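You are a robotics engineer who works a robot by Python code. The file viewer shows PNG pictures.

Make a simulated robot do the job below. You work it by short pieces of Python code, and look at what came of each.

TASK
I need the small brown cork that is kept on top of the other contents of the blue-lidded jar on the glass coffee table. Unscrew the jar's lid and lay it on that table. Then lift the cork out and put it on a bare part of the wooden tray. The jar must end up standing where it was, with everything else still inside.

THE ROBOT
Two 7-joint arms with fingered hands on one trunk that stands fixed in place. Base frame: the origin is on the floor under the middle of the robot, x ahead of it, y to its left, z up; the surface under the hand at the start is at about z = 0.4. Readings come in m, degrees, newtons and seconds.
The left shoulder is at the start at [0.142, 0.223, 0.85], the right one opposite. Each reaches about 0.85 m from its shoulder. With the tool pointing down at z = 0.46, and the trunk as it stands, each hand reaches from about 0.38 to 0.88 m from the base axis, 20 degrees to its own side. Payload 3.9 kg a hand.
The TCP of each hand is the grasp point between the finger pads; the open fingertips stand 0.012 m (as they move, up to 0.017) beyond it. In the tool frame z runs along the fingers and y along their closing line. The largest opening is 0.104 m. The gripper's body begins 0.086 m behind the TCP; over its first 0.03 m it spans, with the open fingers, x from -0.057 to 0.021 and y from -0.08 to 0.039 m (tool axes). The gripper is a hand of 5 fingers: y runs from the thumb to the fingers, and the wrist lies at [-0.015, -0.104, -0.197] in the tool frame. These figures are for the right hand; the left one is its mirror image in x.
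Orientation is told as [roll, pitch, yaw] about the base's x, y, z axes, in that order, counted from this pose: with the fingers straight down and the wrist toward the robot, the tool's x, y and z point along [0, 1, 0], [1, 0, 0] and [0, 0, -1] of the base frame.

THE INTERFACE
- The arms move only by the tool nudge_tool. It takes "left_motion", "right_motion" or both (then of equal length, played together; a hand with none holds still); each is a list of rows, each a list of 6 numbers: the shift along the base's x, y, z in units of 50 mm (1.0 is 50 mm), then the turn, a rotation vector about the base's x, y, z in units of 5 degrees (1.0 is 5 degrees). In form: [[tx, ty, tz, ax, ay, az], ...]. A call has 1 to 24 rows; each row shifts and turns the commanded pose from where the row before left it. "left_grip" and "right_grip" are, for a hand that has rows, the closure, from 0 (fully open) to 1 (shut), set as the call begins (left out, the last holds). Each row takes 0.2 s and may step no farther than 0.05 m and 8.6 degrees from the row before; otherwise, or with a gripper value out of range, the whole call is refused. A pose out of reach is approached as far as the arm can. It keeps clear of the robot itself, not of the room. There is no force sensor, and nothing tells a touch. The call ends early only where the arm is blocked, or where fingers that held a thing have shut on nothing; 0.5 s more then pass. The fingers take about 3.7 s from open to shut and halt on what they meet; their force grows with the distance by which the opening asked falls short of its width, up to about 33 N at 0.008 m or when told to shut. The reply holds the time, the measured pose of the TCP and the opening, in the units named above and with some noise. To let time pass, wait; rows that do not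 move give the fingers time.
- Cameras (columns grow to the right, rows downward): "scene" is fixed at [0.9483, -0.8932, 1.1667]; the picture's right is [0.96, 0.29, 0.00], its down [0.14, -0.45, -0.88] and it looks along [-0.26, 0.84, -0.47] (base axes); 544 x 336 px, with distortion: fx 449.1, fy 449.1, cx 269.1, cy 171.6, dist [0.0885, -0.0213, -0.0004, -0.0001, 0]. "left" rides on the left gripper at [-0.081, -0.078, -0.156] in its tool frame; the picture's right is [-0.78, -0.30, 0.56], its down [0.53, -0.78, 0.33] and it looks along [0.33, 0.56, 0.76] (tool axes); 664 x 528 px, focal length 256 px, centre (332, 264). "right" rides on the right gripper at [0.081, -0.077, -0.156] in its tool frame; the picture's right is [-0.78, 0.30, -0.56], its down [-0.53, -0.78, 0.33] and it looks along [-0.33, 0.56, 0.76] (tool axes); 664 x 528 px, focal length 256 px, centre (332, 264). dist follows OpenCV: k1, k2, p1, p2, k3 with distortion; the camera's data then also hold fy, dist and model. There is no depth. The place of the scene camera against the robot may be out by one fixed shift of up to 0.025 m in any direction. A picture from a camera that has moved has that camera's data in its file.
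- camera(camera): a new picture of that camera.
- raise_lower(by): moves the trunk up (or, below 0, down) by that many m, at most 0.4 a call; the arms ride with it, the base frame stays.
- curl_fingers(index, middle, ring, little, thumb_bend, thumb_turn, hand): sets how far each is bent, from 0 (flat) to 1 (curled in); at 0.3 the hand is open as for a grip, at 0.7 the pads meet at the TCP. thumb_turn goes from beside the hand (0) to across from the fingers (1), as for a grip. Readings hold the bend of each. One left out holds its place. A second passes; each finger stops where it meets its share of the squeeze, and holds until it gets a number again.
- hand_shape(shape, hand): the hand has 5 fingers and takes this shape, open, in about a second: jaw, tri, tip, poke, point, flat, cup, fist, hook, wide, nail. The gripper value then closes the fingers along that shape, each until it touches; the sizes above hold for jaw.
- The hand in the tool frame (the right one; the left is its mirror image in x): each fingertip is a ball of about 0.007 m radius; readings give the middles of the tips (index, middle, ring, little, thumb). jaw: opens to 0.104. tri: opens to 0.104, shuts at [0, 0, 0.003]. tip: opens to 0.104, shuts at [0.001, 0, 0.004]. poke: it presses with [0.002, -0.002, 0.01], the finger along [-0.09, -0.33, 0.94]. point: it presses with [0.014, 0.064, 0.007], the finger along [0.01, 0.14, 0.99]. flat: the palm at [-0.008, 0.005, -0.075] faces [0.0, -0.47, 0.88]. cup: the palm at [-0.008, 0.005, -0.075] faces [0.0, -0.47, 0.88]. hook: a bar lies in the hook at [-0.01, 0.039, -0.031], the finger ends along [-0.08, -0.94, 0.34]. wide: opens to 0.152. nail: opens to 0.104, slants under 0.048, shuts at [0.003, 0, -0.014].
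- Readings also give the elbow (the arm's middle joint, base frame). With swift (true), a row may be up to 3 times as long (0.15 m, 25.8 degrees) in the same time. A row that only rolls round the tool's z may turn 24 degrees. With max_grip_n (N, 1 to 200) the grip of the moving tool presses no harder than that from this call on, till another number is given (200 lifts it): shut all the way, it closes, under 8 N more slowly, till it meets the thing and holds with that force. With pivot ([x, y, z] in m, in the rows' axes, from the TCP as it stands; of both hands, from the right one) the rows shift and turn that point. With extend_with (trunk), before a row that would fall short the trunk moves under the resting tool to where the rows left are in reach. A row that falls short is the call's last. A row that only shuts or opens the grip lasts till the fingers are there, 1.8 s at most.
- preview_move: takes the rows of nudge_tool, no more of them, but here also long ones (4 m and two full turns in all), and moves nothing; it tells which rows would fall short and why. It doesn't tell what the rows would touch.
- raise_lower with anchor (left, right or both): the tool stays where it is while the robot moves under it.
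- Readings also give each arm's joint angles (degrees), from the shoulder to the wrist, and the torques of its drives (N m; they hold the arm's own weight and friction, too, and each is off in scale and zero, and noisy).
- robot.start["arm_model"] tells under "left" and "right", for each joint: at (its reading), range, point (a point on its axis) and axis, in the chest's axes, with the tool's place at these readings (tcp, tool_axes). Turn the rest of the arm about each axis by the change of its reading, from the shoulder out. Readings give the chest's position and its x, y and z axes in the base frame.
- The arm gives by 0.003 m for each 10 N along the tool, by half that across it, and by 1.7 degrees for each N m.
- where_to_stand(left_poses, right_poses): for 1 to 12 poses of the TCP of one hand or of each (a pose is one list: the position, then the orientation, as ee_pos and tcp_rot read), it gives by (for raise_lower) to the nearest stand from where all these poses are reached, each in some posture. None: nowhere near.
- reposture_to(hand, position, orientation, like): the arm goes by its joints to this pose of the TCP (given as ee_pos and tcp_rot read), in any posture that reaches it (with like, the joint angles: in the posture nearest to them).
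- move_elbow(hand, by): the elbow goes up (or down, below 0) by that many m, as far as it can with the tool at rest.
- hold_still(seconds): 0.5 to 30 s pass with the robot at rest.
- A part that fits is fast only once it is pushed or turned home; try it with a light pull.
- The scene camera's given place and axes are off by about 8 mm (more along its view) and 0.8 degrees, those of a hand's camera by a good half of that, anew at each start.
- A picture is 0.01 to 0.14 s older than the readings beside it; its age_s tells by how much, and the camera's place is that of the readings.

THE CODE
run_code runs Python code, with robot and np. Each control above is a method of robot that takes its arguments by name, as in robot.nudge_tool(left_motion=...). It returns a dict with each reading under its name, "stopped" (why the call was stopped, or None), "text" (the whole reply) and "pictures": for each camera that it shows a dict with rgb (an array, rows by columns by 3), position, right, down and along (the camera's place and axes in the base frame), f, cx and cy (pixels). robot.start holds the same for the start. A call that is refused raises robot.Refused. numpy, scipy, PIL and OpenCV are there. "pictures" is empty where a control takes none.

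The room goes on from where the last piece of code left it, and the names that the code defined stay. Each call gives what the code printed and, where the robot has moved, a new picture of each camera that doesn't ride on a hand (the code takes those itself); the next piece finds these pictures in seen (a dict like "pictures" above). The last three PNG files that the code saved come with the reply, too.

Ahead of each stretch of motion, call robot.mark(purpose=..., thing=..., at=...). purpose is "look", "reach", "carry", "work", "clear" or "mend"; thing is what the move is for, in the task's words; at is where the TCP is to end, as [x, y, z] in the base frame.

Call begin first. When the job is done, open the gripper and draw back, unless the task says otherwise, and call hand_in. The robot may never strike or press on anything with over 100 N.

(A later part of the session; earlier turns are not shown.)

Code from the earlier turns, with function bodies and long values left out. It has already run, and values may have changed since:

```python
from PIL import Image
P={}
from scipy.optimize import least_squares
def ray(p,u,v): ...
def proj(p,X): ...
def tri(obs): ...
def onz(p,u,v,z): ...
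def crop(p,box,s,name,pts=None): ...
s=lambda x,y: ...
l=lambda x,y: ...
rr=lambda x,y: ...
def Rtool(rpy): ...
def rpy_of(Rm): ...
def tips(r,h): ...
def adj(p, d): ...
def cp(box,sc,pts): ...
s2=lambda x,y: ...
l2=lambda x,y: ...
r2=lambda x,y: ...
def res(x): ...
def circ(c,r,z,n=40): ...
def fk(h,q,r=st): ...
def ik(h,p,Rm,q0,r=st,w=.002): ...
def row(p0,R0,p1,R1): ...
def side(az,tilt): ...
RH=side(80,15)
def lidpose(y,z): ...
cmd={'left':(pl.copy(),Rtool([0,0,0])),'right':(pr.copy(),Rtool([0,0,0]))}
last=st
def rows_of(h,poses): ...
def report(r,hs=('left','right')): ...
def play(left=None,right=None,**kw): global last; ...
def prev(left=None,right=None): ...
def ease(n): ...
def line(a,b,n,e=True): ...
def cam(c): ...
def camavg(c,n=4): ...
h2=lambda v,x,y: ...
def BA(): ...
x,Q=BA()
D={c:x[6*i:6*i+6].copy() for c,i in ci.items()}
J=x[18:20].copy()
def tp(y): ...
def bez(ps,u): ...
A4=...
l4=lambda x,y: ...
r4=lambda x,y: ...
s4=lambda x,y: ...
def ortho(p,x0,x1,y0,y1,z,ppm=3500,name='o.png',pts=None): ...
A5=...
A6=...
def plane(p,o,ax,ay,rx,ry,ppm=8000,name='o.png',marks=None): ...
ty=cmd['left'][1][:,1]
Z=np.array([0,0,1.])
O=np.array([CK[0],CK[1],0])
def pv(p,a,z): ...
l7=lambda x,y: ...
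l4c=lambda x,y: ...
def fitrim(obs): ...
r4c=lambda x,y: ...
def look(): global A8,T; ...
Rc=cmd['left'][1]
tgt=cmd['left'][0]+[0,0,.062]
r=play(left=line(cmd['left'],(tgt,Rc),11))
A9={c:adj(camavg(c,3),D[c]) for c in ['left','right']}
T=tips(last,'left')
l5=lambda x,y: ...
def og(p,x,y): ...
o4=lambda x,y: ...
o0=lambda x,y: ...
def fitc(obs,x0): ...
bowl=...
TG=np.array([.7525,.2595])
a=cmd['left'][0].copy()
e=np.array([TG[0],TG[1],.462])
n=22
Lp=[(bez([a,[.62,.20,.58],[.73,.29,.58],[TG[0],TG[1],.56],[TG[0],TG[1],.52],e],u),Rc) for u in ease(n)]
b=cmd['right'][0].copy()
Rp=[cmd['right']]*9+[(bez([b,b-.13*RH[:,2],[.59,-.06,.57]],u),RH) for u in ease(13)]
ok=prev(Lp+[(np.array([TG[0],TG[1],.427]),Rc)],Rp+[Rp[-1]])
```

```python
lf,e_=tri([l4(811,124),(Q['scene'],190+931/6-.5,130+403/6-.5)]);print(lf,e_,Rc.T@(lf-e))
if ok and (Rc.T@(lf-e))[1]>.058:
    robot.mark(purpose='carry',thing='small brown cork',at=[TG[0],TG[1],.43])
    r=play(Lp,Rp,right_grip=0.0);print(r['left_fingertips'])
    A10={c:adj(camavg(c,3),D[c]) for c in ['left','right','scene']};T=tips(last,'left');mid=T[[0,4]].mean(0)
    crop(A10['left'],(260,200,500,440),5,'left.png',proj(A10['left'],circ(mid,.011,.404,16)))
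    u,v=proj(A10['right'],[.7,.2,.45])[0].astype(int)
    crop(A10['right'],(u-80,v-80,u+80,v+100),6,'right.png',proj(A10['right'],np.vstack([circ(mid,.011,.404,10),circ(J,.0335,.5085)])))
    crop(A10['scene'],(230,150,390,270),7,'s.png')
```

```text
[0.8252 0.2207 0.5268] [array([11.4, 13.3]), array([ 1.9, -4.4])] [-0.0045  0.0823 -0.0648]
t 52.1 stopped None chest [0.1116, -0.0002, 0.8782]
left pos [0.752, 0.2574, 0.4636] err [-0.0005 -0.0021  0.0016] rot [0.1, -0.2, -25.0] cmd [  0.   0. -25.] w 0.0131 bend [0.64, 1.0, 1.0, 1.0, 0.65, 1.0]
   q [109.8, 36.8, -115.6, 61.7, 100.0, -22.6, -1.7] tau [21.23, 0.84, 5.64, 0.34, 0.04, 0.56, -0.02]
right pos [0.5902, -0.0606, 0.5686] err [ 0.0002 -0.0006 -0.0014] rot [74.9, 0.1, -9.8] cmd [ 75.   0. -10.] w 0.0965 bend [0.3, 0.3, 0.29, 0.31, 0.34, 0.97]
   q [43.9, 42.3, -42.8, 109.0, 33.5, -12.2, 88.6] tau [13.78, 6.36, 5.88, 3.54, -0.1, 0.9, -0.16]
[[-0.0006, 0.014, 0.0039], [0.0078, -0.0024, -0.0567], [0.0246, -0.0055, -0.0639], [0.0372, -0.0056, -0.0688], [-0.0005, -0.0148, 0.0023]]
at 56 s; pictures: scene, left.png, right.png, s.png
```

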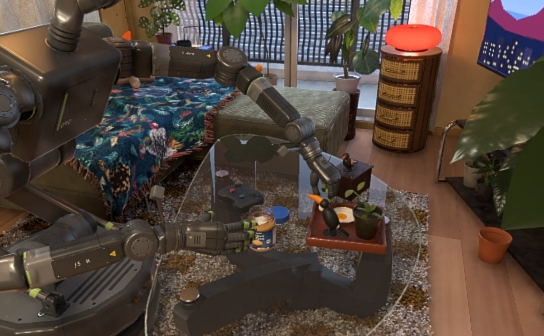

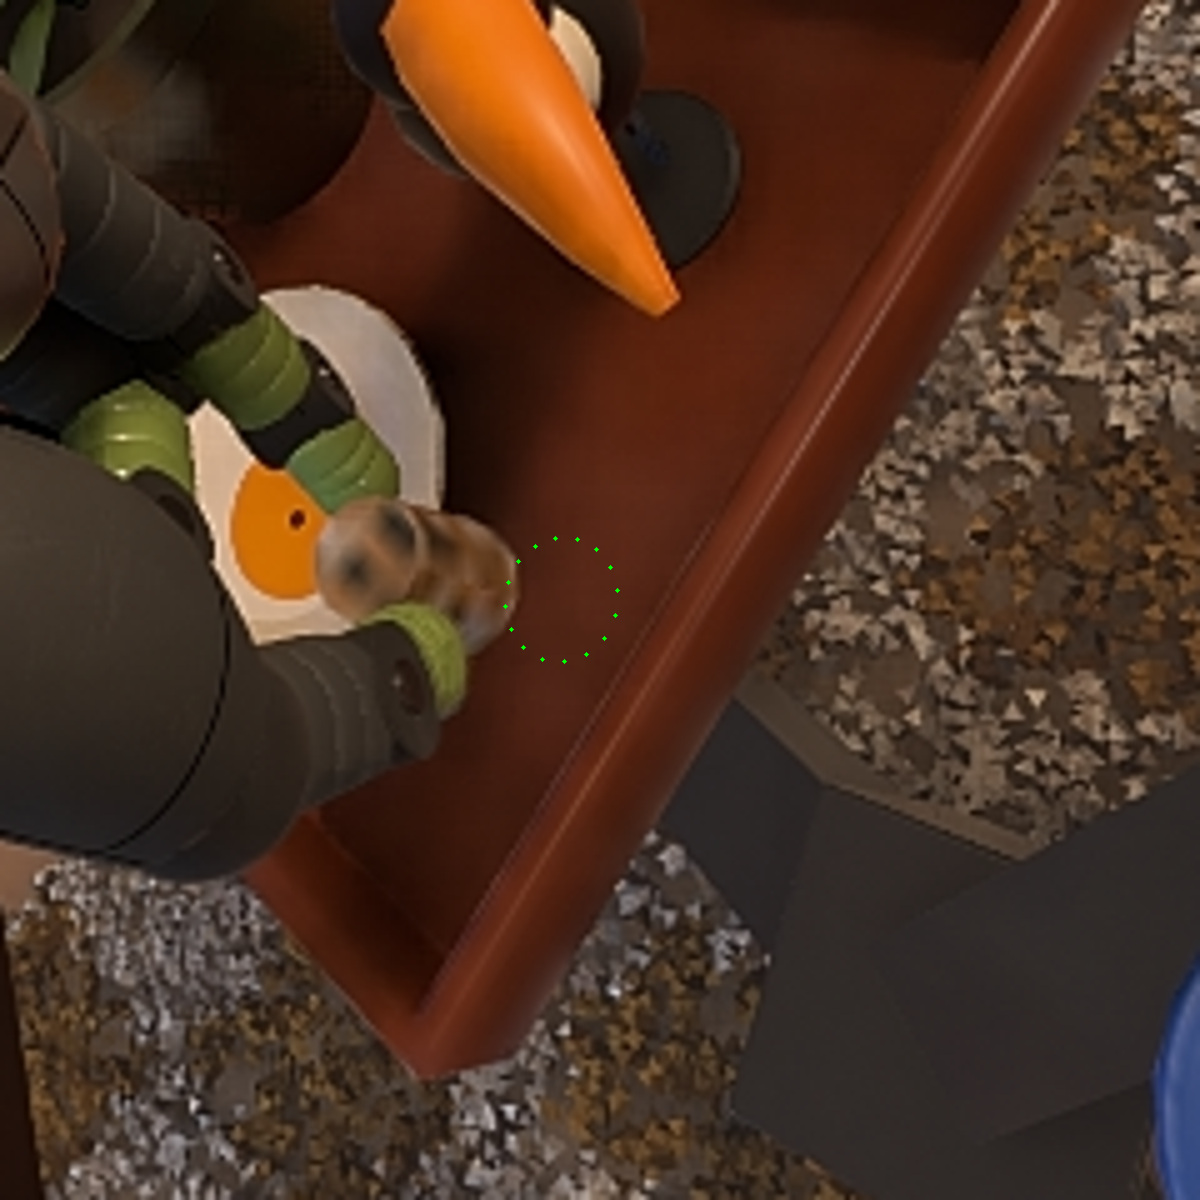

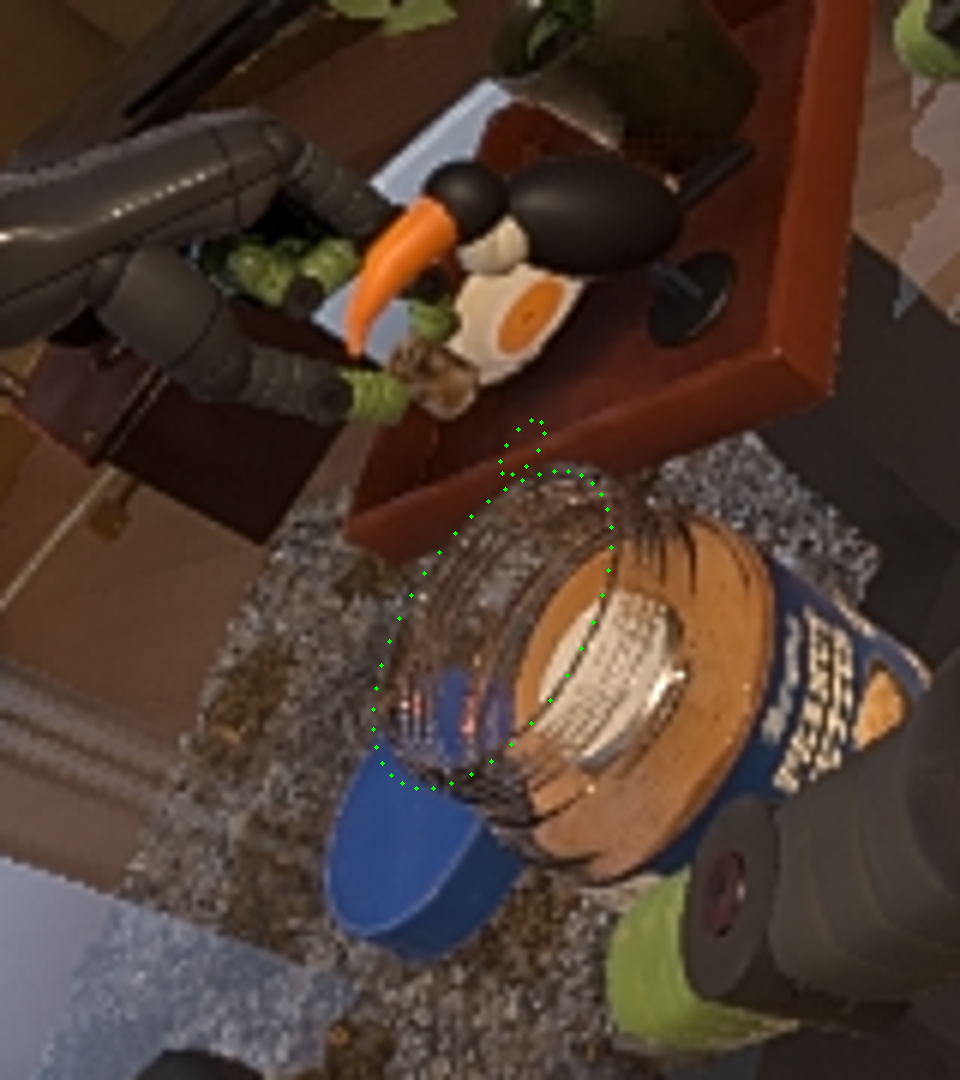

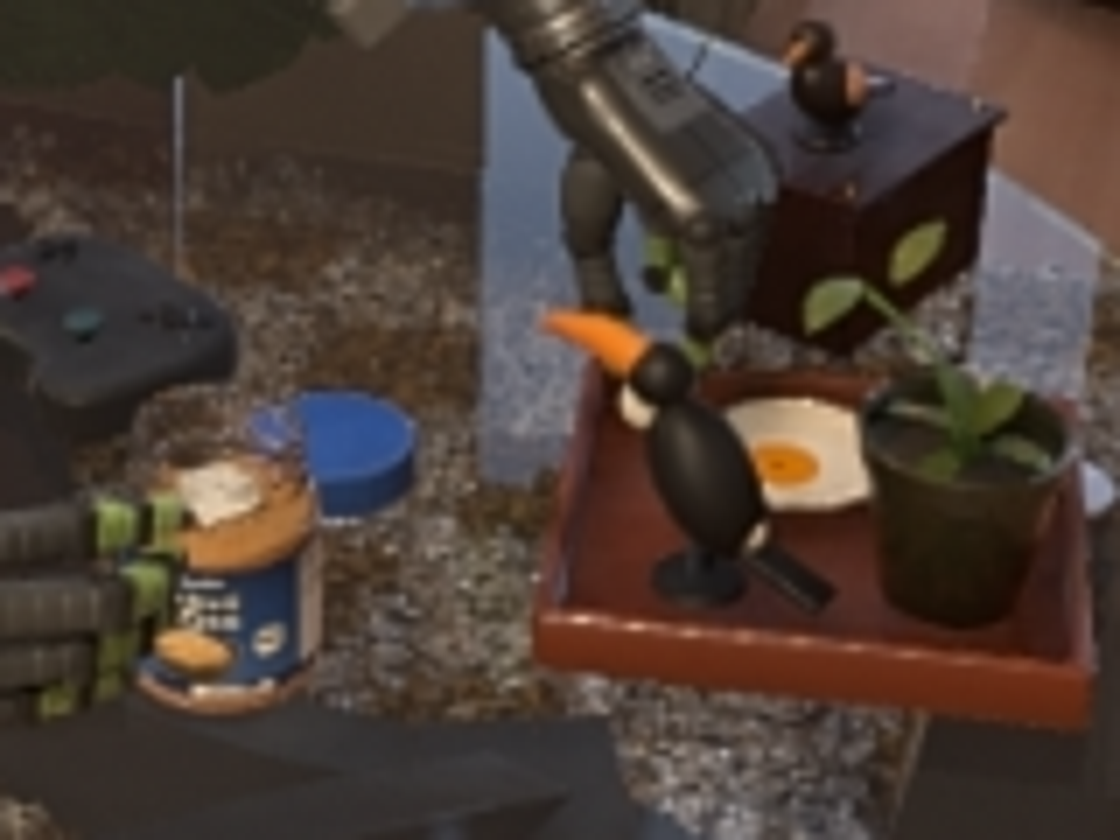

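```python
l10=lambda x,y:(A10['left'],260+x/5-.5,200+y/5-.5)
print('hole',tri([l10(297,519),l5(317,470),o4(311,524)]))
print('inner NL top',tri([l10(418,1018),l5(75,742),o4(135,810)]))
for z in (.401,.404,.407):print(z,onz(*l10(315,820),z)[:2],onz(*l10(448,957),z)[:2],'|',onz(*l5(123,733),z)[:2],onz(*l5(165,585),z)[:2],'|',onz(*o4(195,795),z)[:2],onz(*o4(178,640),z)[:2])
print('wall',onz(*l10(640,640),.421),onz(*l10(540,810),.421))
r=play(left=line(cmd['left'],([TG[0],TG[1]+.001,.4287],Rc),9));print(r['left_fingertips'])
A11={c:adj(camavg(c,2),D[c]) for c in ['left','right']};T=tips(last,'left');mid=T[[0,4]].mean(0)
crop(A11['left'],(280,240,440,400),7,'left.png')
u,v=proj(A11['right'],[.75,.26,.44])[0].astype(int)
crop(A11['right'],(u-60,v-60,u+50,v+40),9,'right.png')
```

```text
hole (array([0.8109, 0.2814, 0.4048]), [array([-0.7, -0.7]), array([-0.5,  1. ]), array([0.3, 0.1])])
inner NL top (array([0.7264, 0.3228, 0.4133]), [array([-2.6, -2.9]), array([-2.7,  3.2]), array([ 1.7, -0.2])])
0.401 [0.7667 0.3214] [0.7301 0.3175] | [0.7405 0.319 ] [0.7876 0.3256] | [0.7348 0.318 ] [0.7799 0.323 ]
0.404 [0.765 0.32 ] [0.7289 0.3161] | [0.7385 0.3154] [0.7847 0.3218] | [0.7336 0.3158] [0.7783 0.3207]
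0.407 [0.7633 0.3185] [0.7278 0.3147] | [0.7364 0.3117] [0.7818 0.318 ] | [0.7325 0.3135] [0.7766 0.3184]
wall [0.728  0.2505 0.421 ] [0.7246 0.2811 0.421 ]
t 60.6 stopped None chest [0.1116, -0.0002, 0.8782]
left pos [0.7517, 0.2598, 0.4321] err [-0.0008 -0.0007  0.0034] rot [0.1, -0.1, -24.9] cmd [  0.   0. -25.] w 0.0137 bend [0.64, 1.0, 1.0, 1.0, 0.65, 1.0]
   q [104.4, 34.9, -112.4, 56.7, 101.7, -21.3, -6.5] tau [20.75, 1.03, 5.41, 0.56, 0.15, 0.49, -0.05]
right pos [0.5902, -0.0607, 0.5682] err [ 0.0002 -0.0007 -0.0018] rot [74.9, 0.1, -9.8] cmd [ 75.   0. -10.] w 0.0965 bend [0.3, 0.3, 0.29, 0.31, 0.34, 0.97]
   q [43.9, 42.3, -42.8, 108.9, 33.5, -12.2, 88.5] tau [13.89, 6.17, 6.04, 3.63, -0.14, 0.86, -0.14]
[[-0.0006, 0.014, 0.0039], [0.0078, -0.0024, -0.0567], [0.0246, -0.0055, -0.0639], [0.0372, -0.0056, -0.0688], [0.0005, -0.0153, 0.0033]]
at 63 s; pictures: scene, left.png, right.png
```

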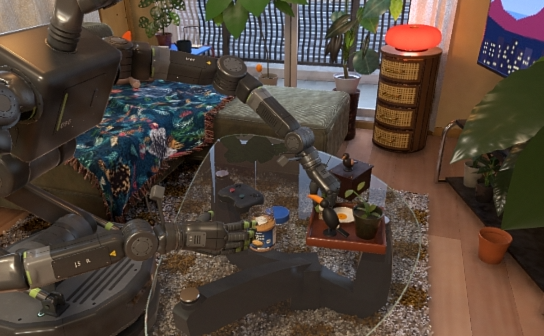

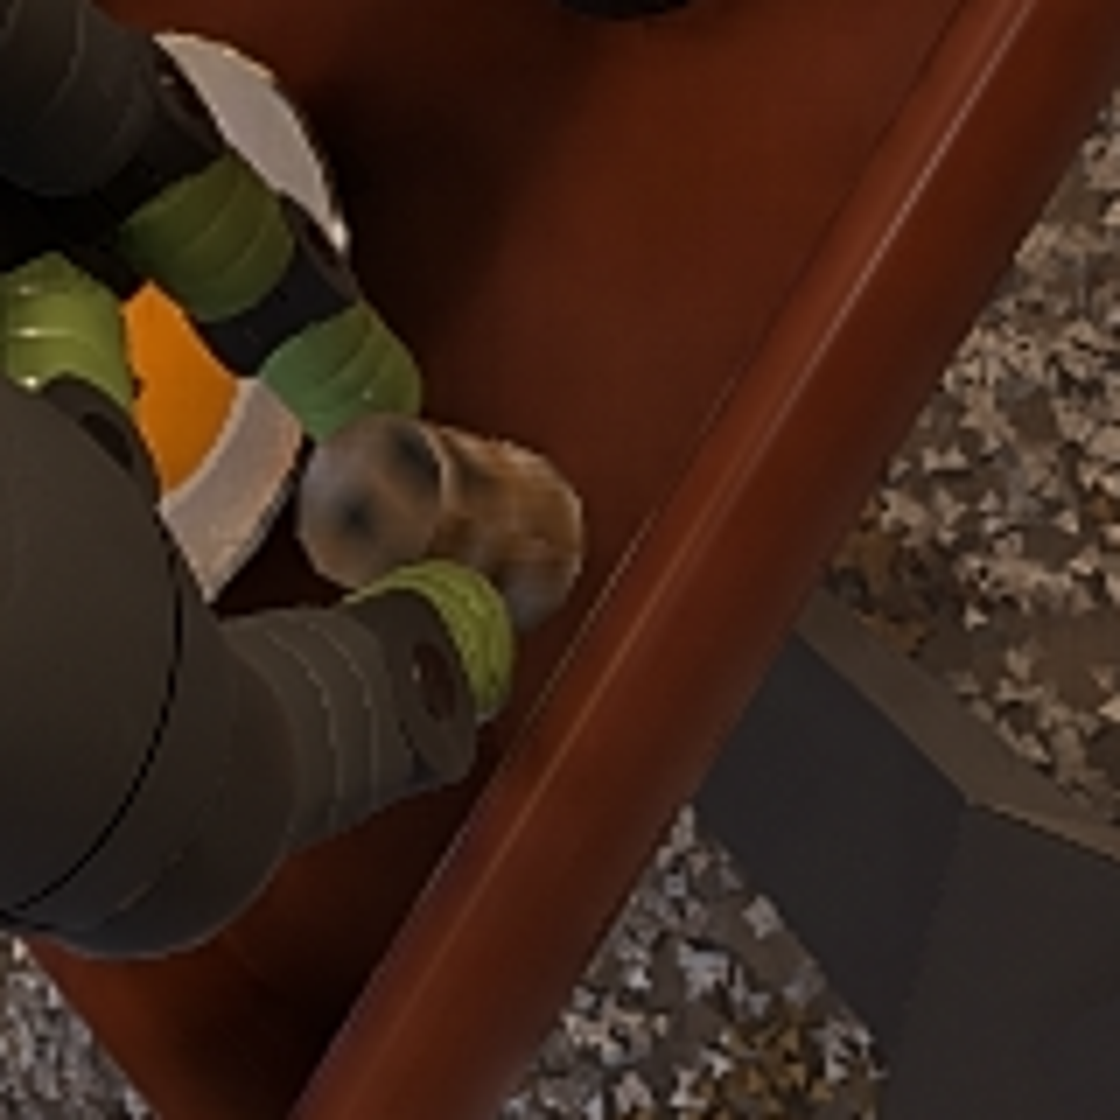

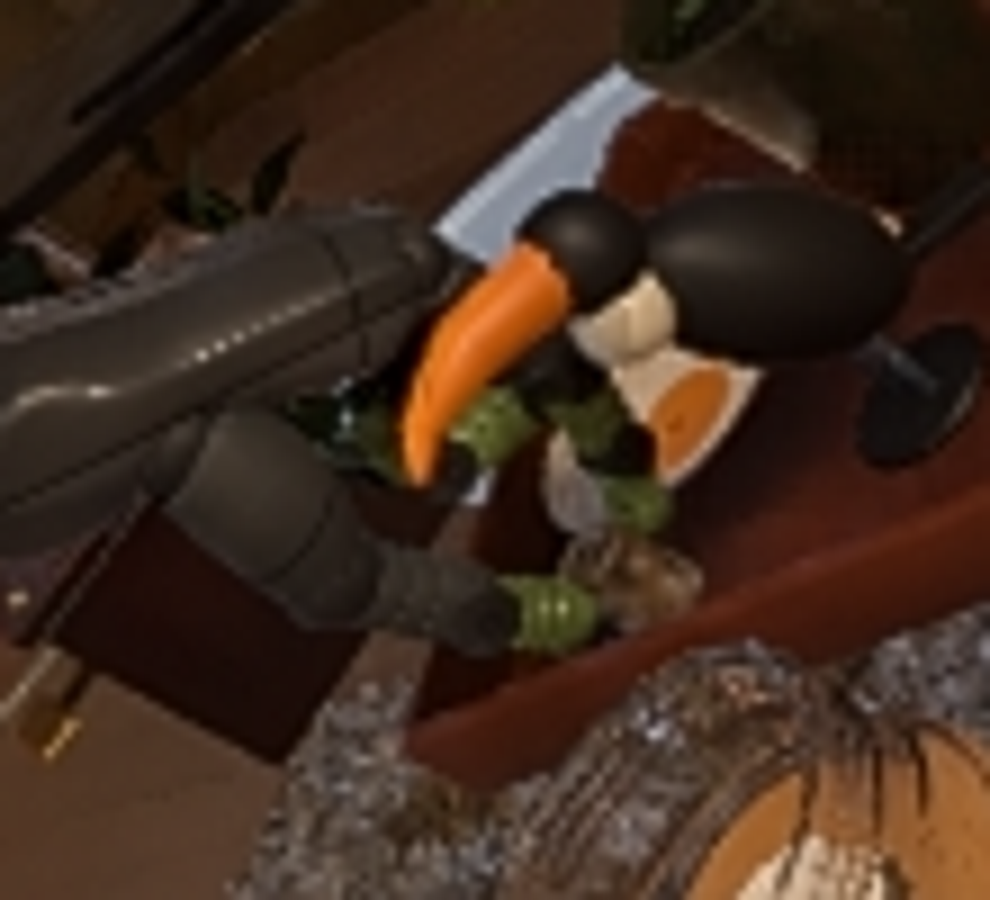

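```python
r=play(left=line(cmd['left'],(cmd['left'][0]+[0,0,-.0033],Rc),3));print(r['left_fingertips'])
A12={c:adj(camavg(c,2),D[c]) for c in ['left','right']}
crop(A12['left'],(280,240,440,400),7,'left.png')
crop(A12['right'],(u-60,v-60,u+50,v+40),9,'right.png')
```

```text
t 65.4 stopped None chest [0.1096, -0.0008, 0.8783]
left pos [0.7515, 0.2601, 0.4313] err [-0.001  -0.0004  0.0059] rot [0.1, -0.3, -24.9] cmd [  0.   0. -25.] w 0.0149 bend [0.64, 1.0, 1.0, 1.0, 0.65, 1.0]
   q [103.9, 34.7, -111.9, 56.1, 102.0, -21.3, -7.1] tau [17.53, 0.84, 4.13, 0.54, -0.07, 0.4, 0.0]
right pos [0.5904, -0.0607, 0.5687] err [ 0.0004 -0.0007 -0.0013] rot [74.9, 0.1, -9.8] cmd [ 75.   0. -10.] w 0.0965 bend [0.3, 0.3, 0.29, 0.31, 0.34, 0.97]
   q [44.0, 42.3, -42.9, 108.8, 33.6, -12.2, 88.5] tau [14.42, 5.54, 5.86, 3.46, -0.12, 0.88, -0.14]
[[-0.0006, 0.014, 0.0039], [0.0078, -0.0024, -0.0567], [0.0246, -0.0055, -0.0639], [0.0372, -0.0056, -0.0688], [-0.0011, -0.0154, 0.0034]]
at 67 s; pictures: scene, left.png, right.png
```

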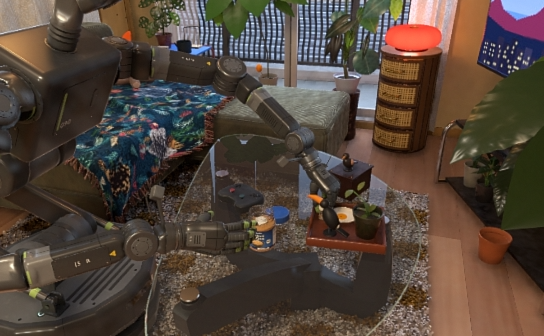

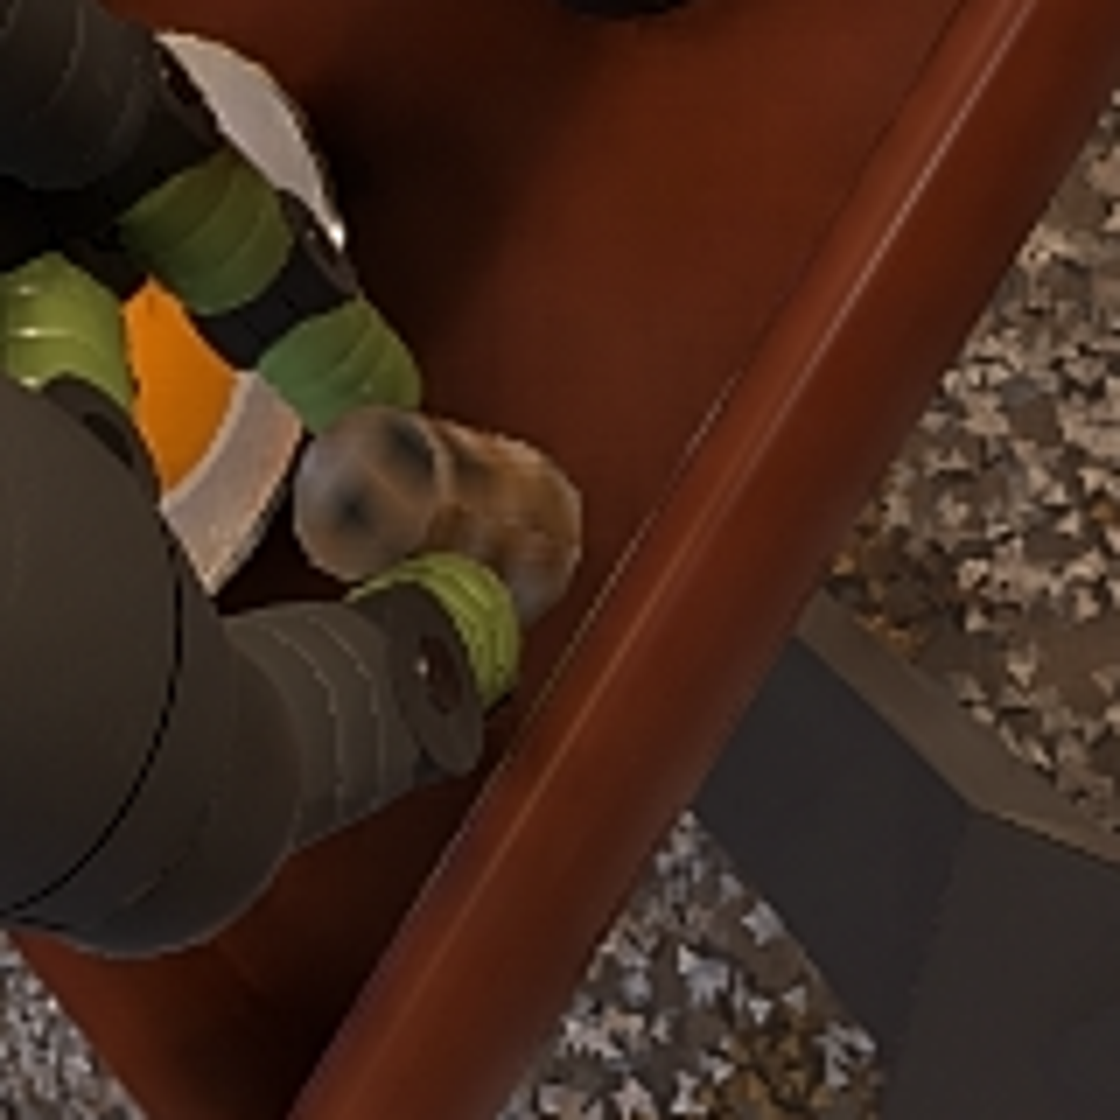

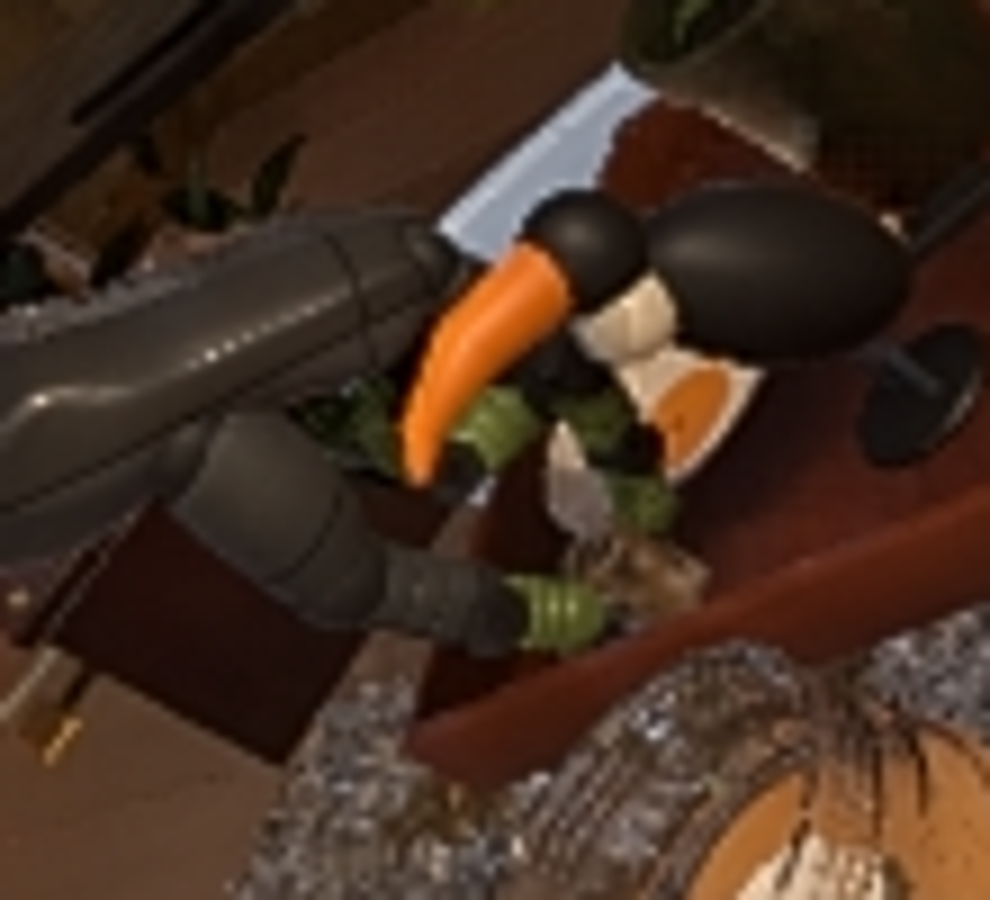

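```python
robot.mark(purpose='clear',thing='small brown cork',at=[.66,.30,.62])
r=play(left=[(cmd['left'][0]+[0,0,.0035],Rc)])
r=play(left=[cmd['left']],left_grip=.73);print(r['left_fingertips'])
crop(cam('left'),(280,240,440,400),7,'left.png')
```

```text
t 68.5 stopped None chest [0.1101, -0.001, 0.8787]
left pos [0.7509, 0.2596, 0.4306] err [-0.0016 -0.0009  0.0017] rot [0.1, -0.1, -25.0] cmd [  0.   0. -25.] w 0.015 bend [0.64, 1.0, 1.0, 1.0, 0.65, 1.0]
   q [104.3, 35.0, -112.2, 56.7, 101.6, -21.4, -6.5] tau [21.3, 1.97, 4.96, 0.88, -0.02, 0.57, 0.04]
right pos [0.5895, -0.0594, 0.5694] err [-0.0005  0.0006 -0.0006] rot [74.9, 0.1, -9.8] cmd [ 75.   0. -10.] w 0.0965 bend [0.3, 0.3, 0.29, 0.31, 0.34, 0.97]
   q [44.0, 42.3, -42.8, 109.0, 33.6, -12.3, 88.6] tau [13.03, 6.84, 6.56, 4.04, -0.28, 0.76, -0.13]
t 70.3 stopped None chest [0.1103, -0.001, 0.8788]
left pos [0.7516, 0.2591, 0.431] err [-0.0009 -0.0014  0.0021] rot [0.1, -0.2, -25.0] cmd [  0.   0. -25.] w 0.0271 bend [0.58, 0.94, 0.95, 0.97, 0.6, 1.0]
   q [104.3, 35.0, -112.1, 56.6, 101.6, -21.3, -6.6] tau [20.25, 1.87, 4.5, 0.93, 0.06, 0.21, -0.02]
right pos [0.5894, -0.0595, 0.5692] err [-0.0006  0.0005 -0.0008] rot [74.9, 0.1, -9.8] cmd [ 75.   0. -10.] w 0.0965 bend [0.3, 0.3, 0.29, 0.31, 0.34, 0.97]
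   q [44.0, 42.3, -42.8, 109.0, 33.6, -12.3, 88.6] tau [13.42, 6.15, 6.12, 3.91, -0.17, 0.83, -0.12]
[[-0.0018, 0.021, 0.004], [0.008, -0.0039, -0.0475], [0.0252, -0.0065, -0.0559], [0.0364, -0.0077, -0.063], [0.0013, -0.0198, 0.0023]]
at 71 s; pictures: scene, left.png
```

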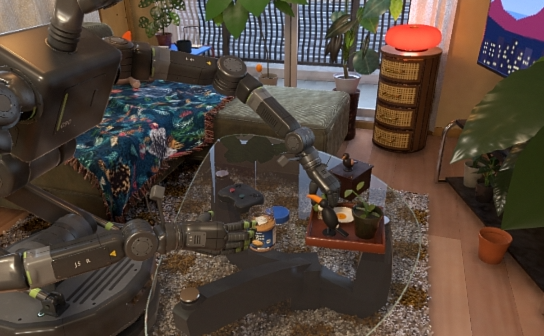

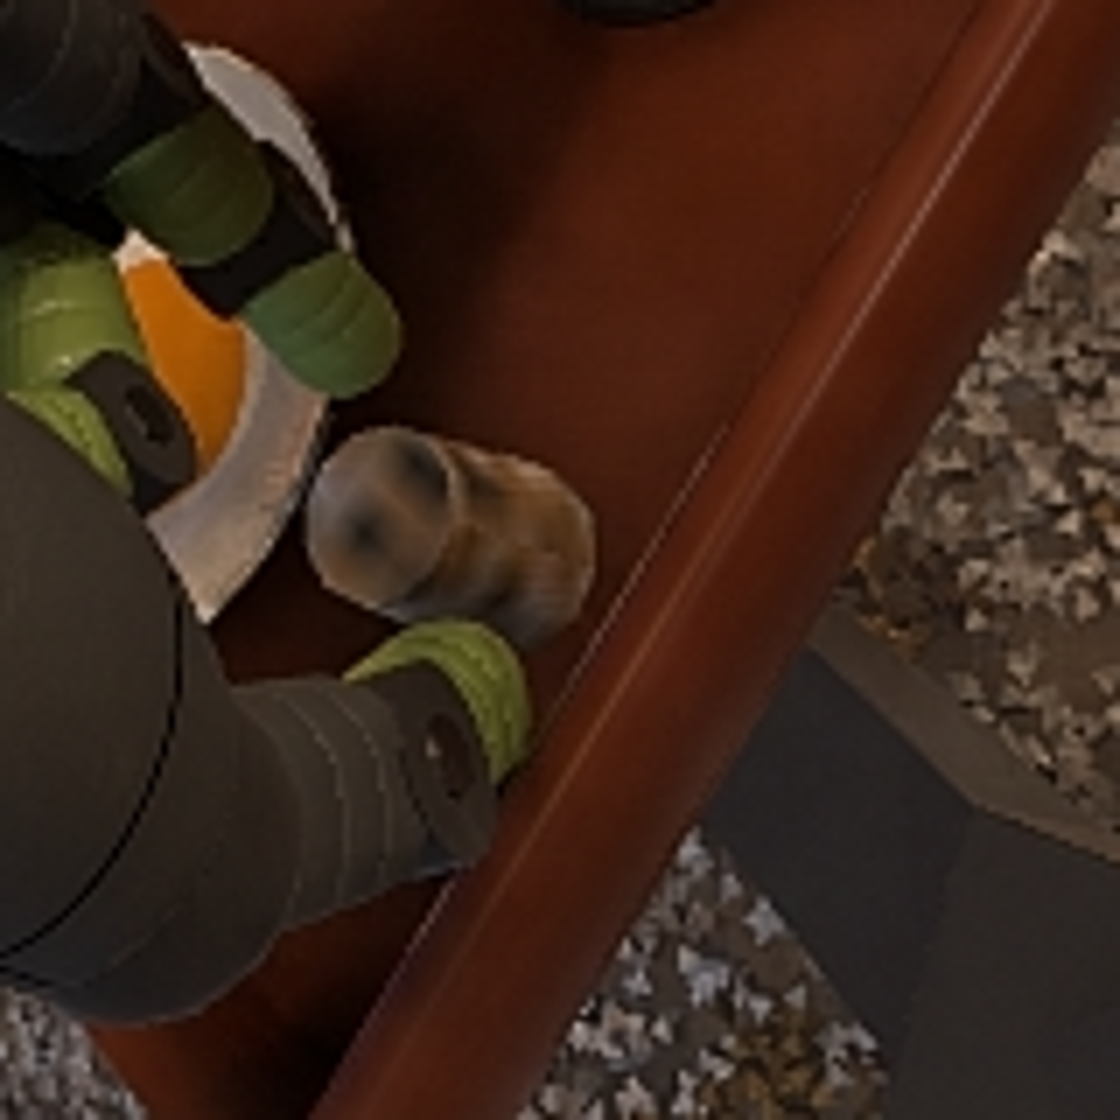

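```python
a=cmd['left'][0].copy()
L1=[(bez([a,a+[0,0,.05],a+[0,0,.08],a+[-.012,.008,.115]],u),Rc) for u in ease(10)]
b=L1[-1][0];L2=[(bez([b,b+[-.03,.015,.06],[.64,.31,.65]],u),Rc) for u in ease(13)]
if prev(L1+L2):
    robot.mark(purpose='clear',thing='small brown cork',at=[.64,.31,.65])
    r=play(left=L1)
    if not r['stopped']:r=play(left=L2,left_grip=0.0,max_grip_n=200)
    F={c:adj(camavg(c,2),D[c]) for c in ['left','right','scene']}
    crop(F['left'],(264,60,664,400),3,'left.png');crop(F['right'],(150,180,400,480),4,'right.png',proj(F['right'],circ(J,.0335,.5085)))
    Image.fromarray(np.vstack([P['scene']['rgb'][145:265,205:400],F['scene']['rgb'][145:265,205:400]])).resize((975,1200),Image.BICUBIC).save('s.png')
```

```text
every row is in reach
left fingertips at the last pose, as now bent (base frame): [[0.658, 0.3, 0.647], [0.639, 0.318, 0.698], [0.643, 0.335, 0.707], [0.647, 0.345, 0.713], [0.619, 0.319, 0.648]]
t 75.6 stopped None chest [0.1095, 0.0012, 0.8803]
left pos [0.7401, 0.267, 0.5437] err [-0.0004 -0.0015 -0.0002] rot [0.1, -0.2, -25.0] cmd [  0.   0. -25.] w 0.0279 bend [0.58, 0.93, 0.95, 0.96, 0.59, 1.0]
   q [120.0, 43.8, -115.8, 73.6, 95.0, -29.7, 5.4] tau [20.79, 0.31, 6.51, 0.47, 0.05, 0.58, -0.07]
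right pos [0.5894, -0.0593, 0.5691] err [-0.0006  0.0007 -0.0009] rot [74.7, 0.1, -9.7] cmd [ 75.   0. -10.] w 0.0965 bend [0.3, 0.3, 0.29, 0.31, 0.34, 0.97]
   q [44.0, 42.3, -42.9, 108.8, 33.6, -12.2, 88.5] tau [13.76, 6.15, 6.07, 3.93, -0.19, 0.79, -0.12]
t 78.8 stopped None chest [0.1115, 0.0022, 0.8782]
left pos [0.6387, 0.3098, 0.6514] err [-0.0013 -0.0002  0.0014] rot [0.1, -0.2, -25.0] cmd [  0.   0. -25.] w 0.0978 bend [0.31, 0.93, 0.95, 0.96, 0.33, 0.97]
   q [140.0, 65.3, -119.8, 101.8, 88.9, -42.0, 12.6] tau [14.75, -2.48, 6.86, 1.04, -0.1, 0.59, 0.01]
right pos [0.5893, -0.0591, 0.5691] err [-0.0007  0.0009 -0.0009] rot [74.7, 0.1, -9.7] cmd [ 75.   0. -10.] w 0.0965 bend [0.3, 0.3, 0.29, 0.31, 0.34, 0.97]
   q [44.1, 42.3, -42.9, 108.9, 33.7, -12.3, 88.5] tau [13.96, 5.65, 6.14, 3.87, -0.21, 0.8, -0.12]
at 82 s; pictures: scene, left.png, right.png, s.png
```

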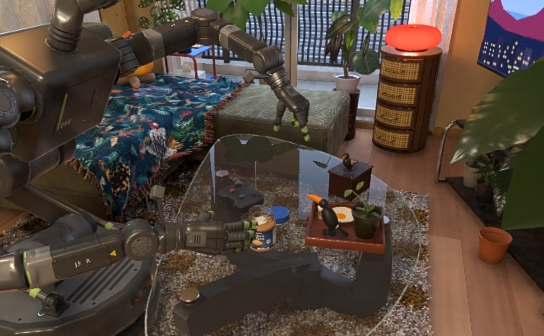

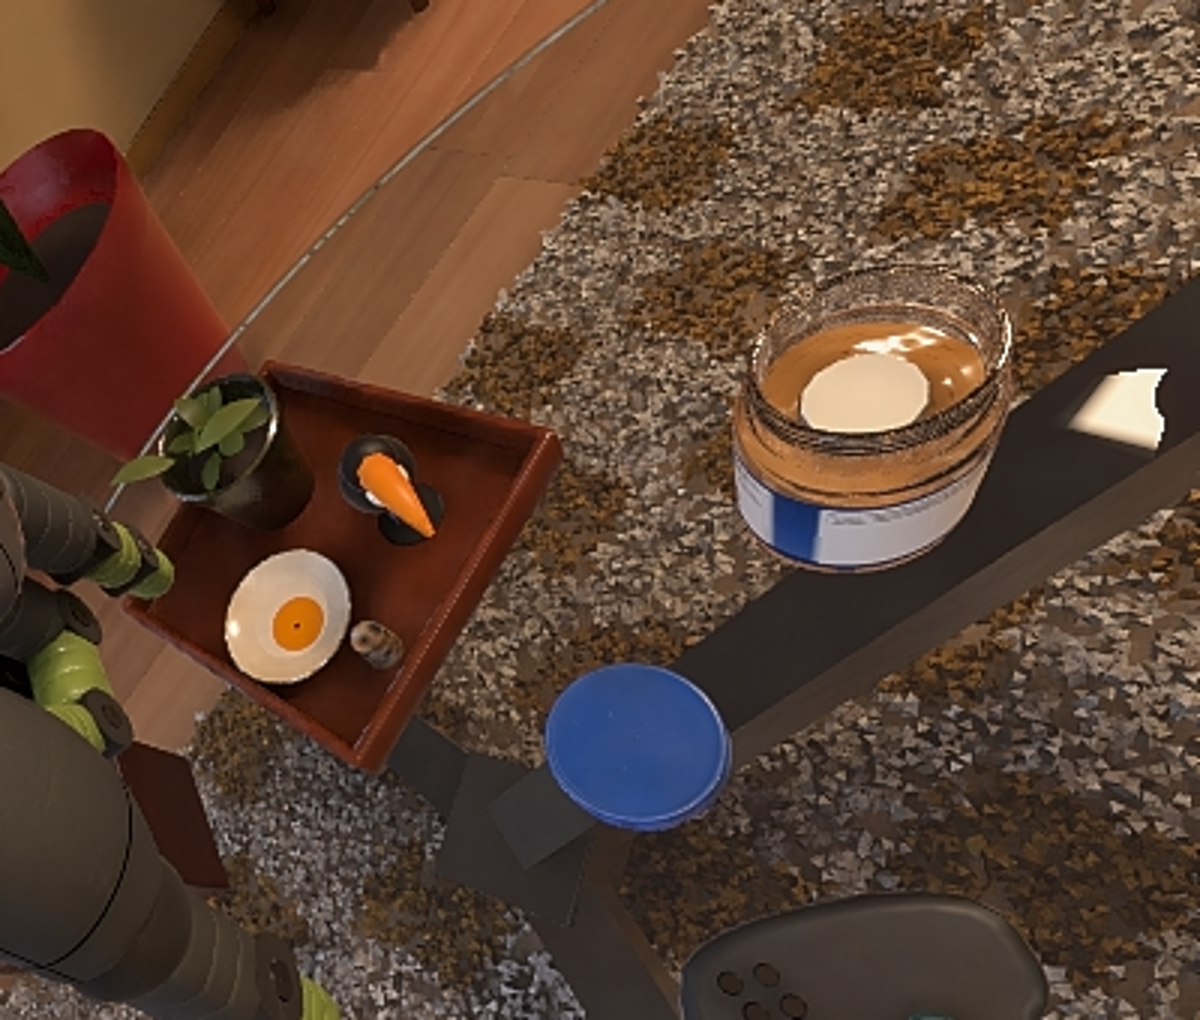

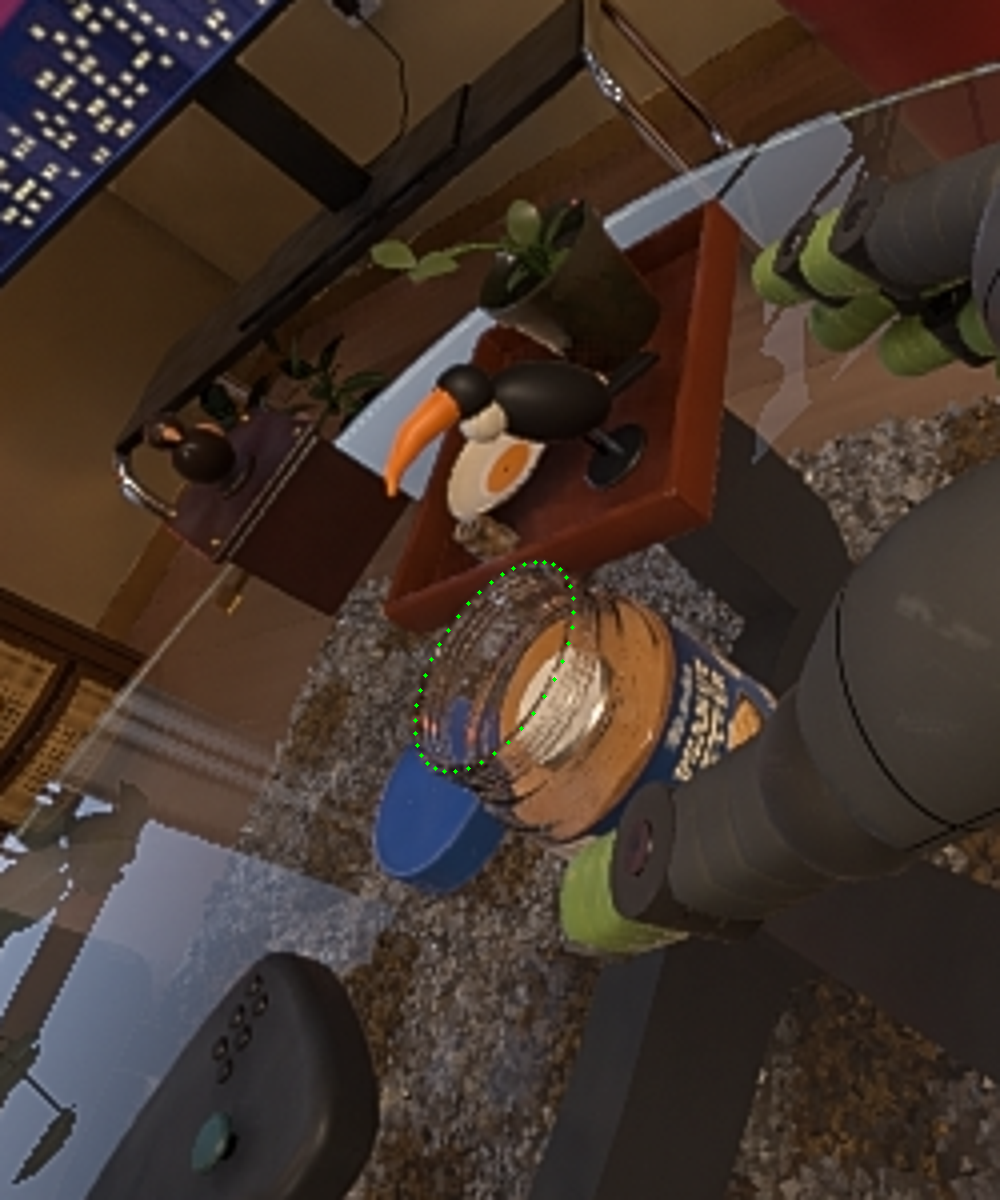

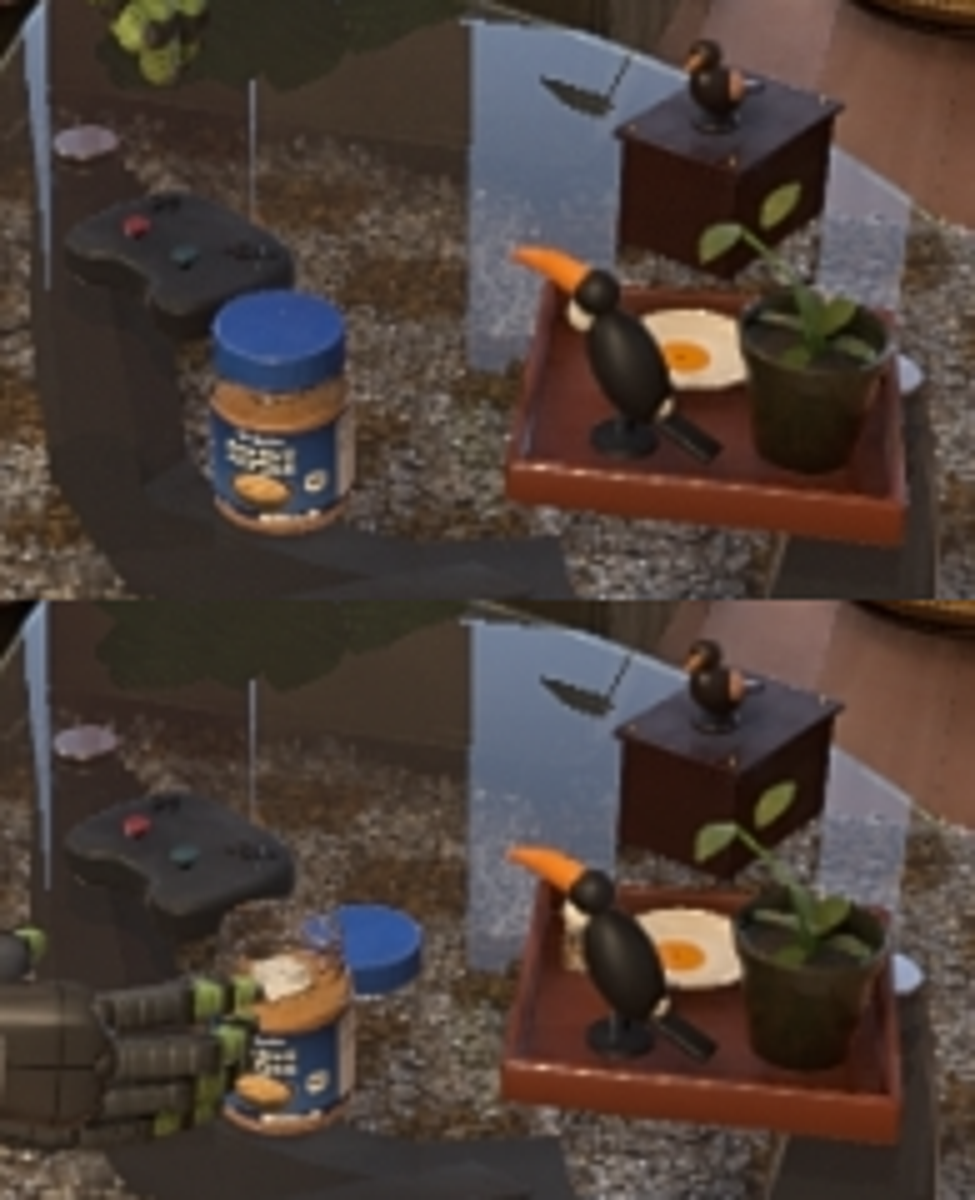

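Request:
hand_in()

```text
Handed in.
```

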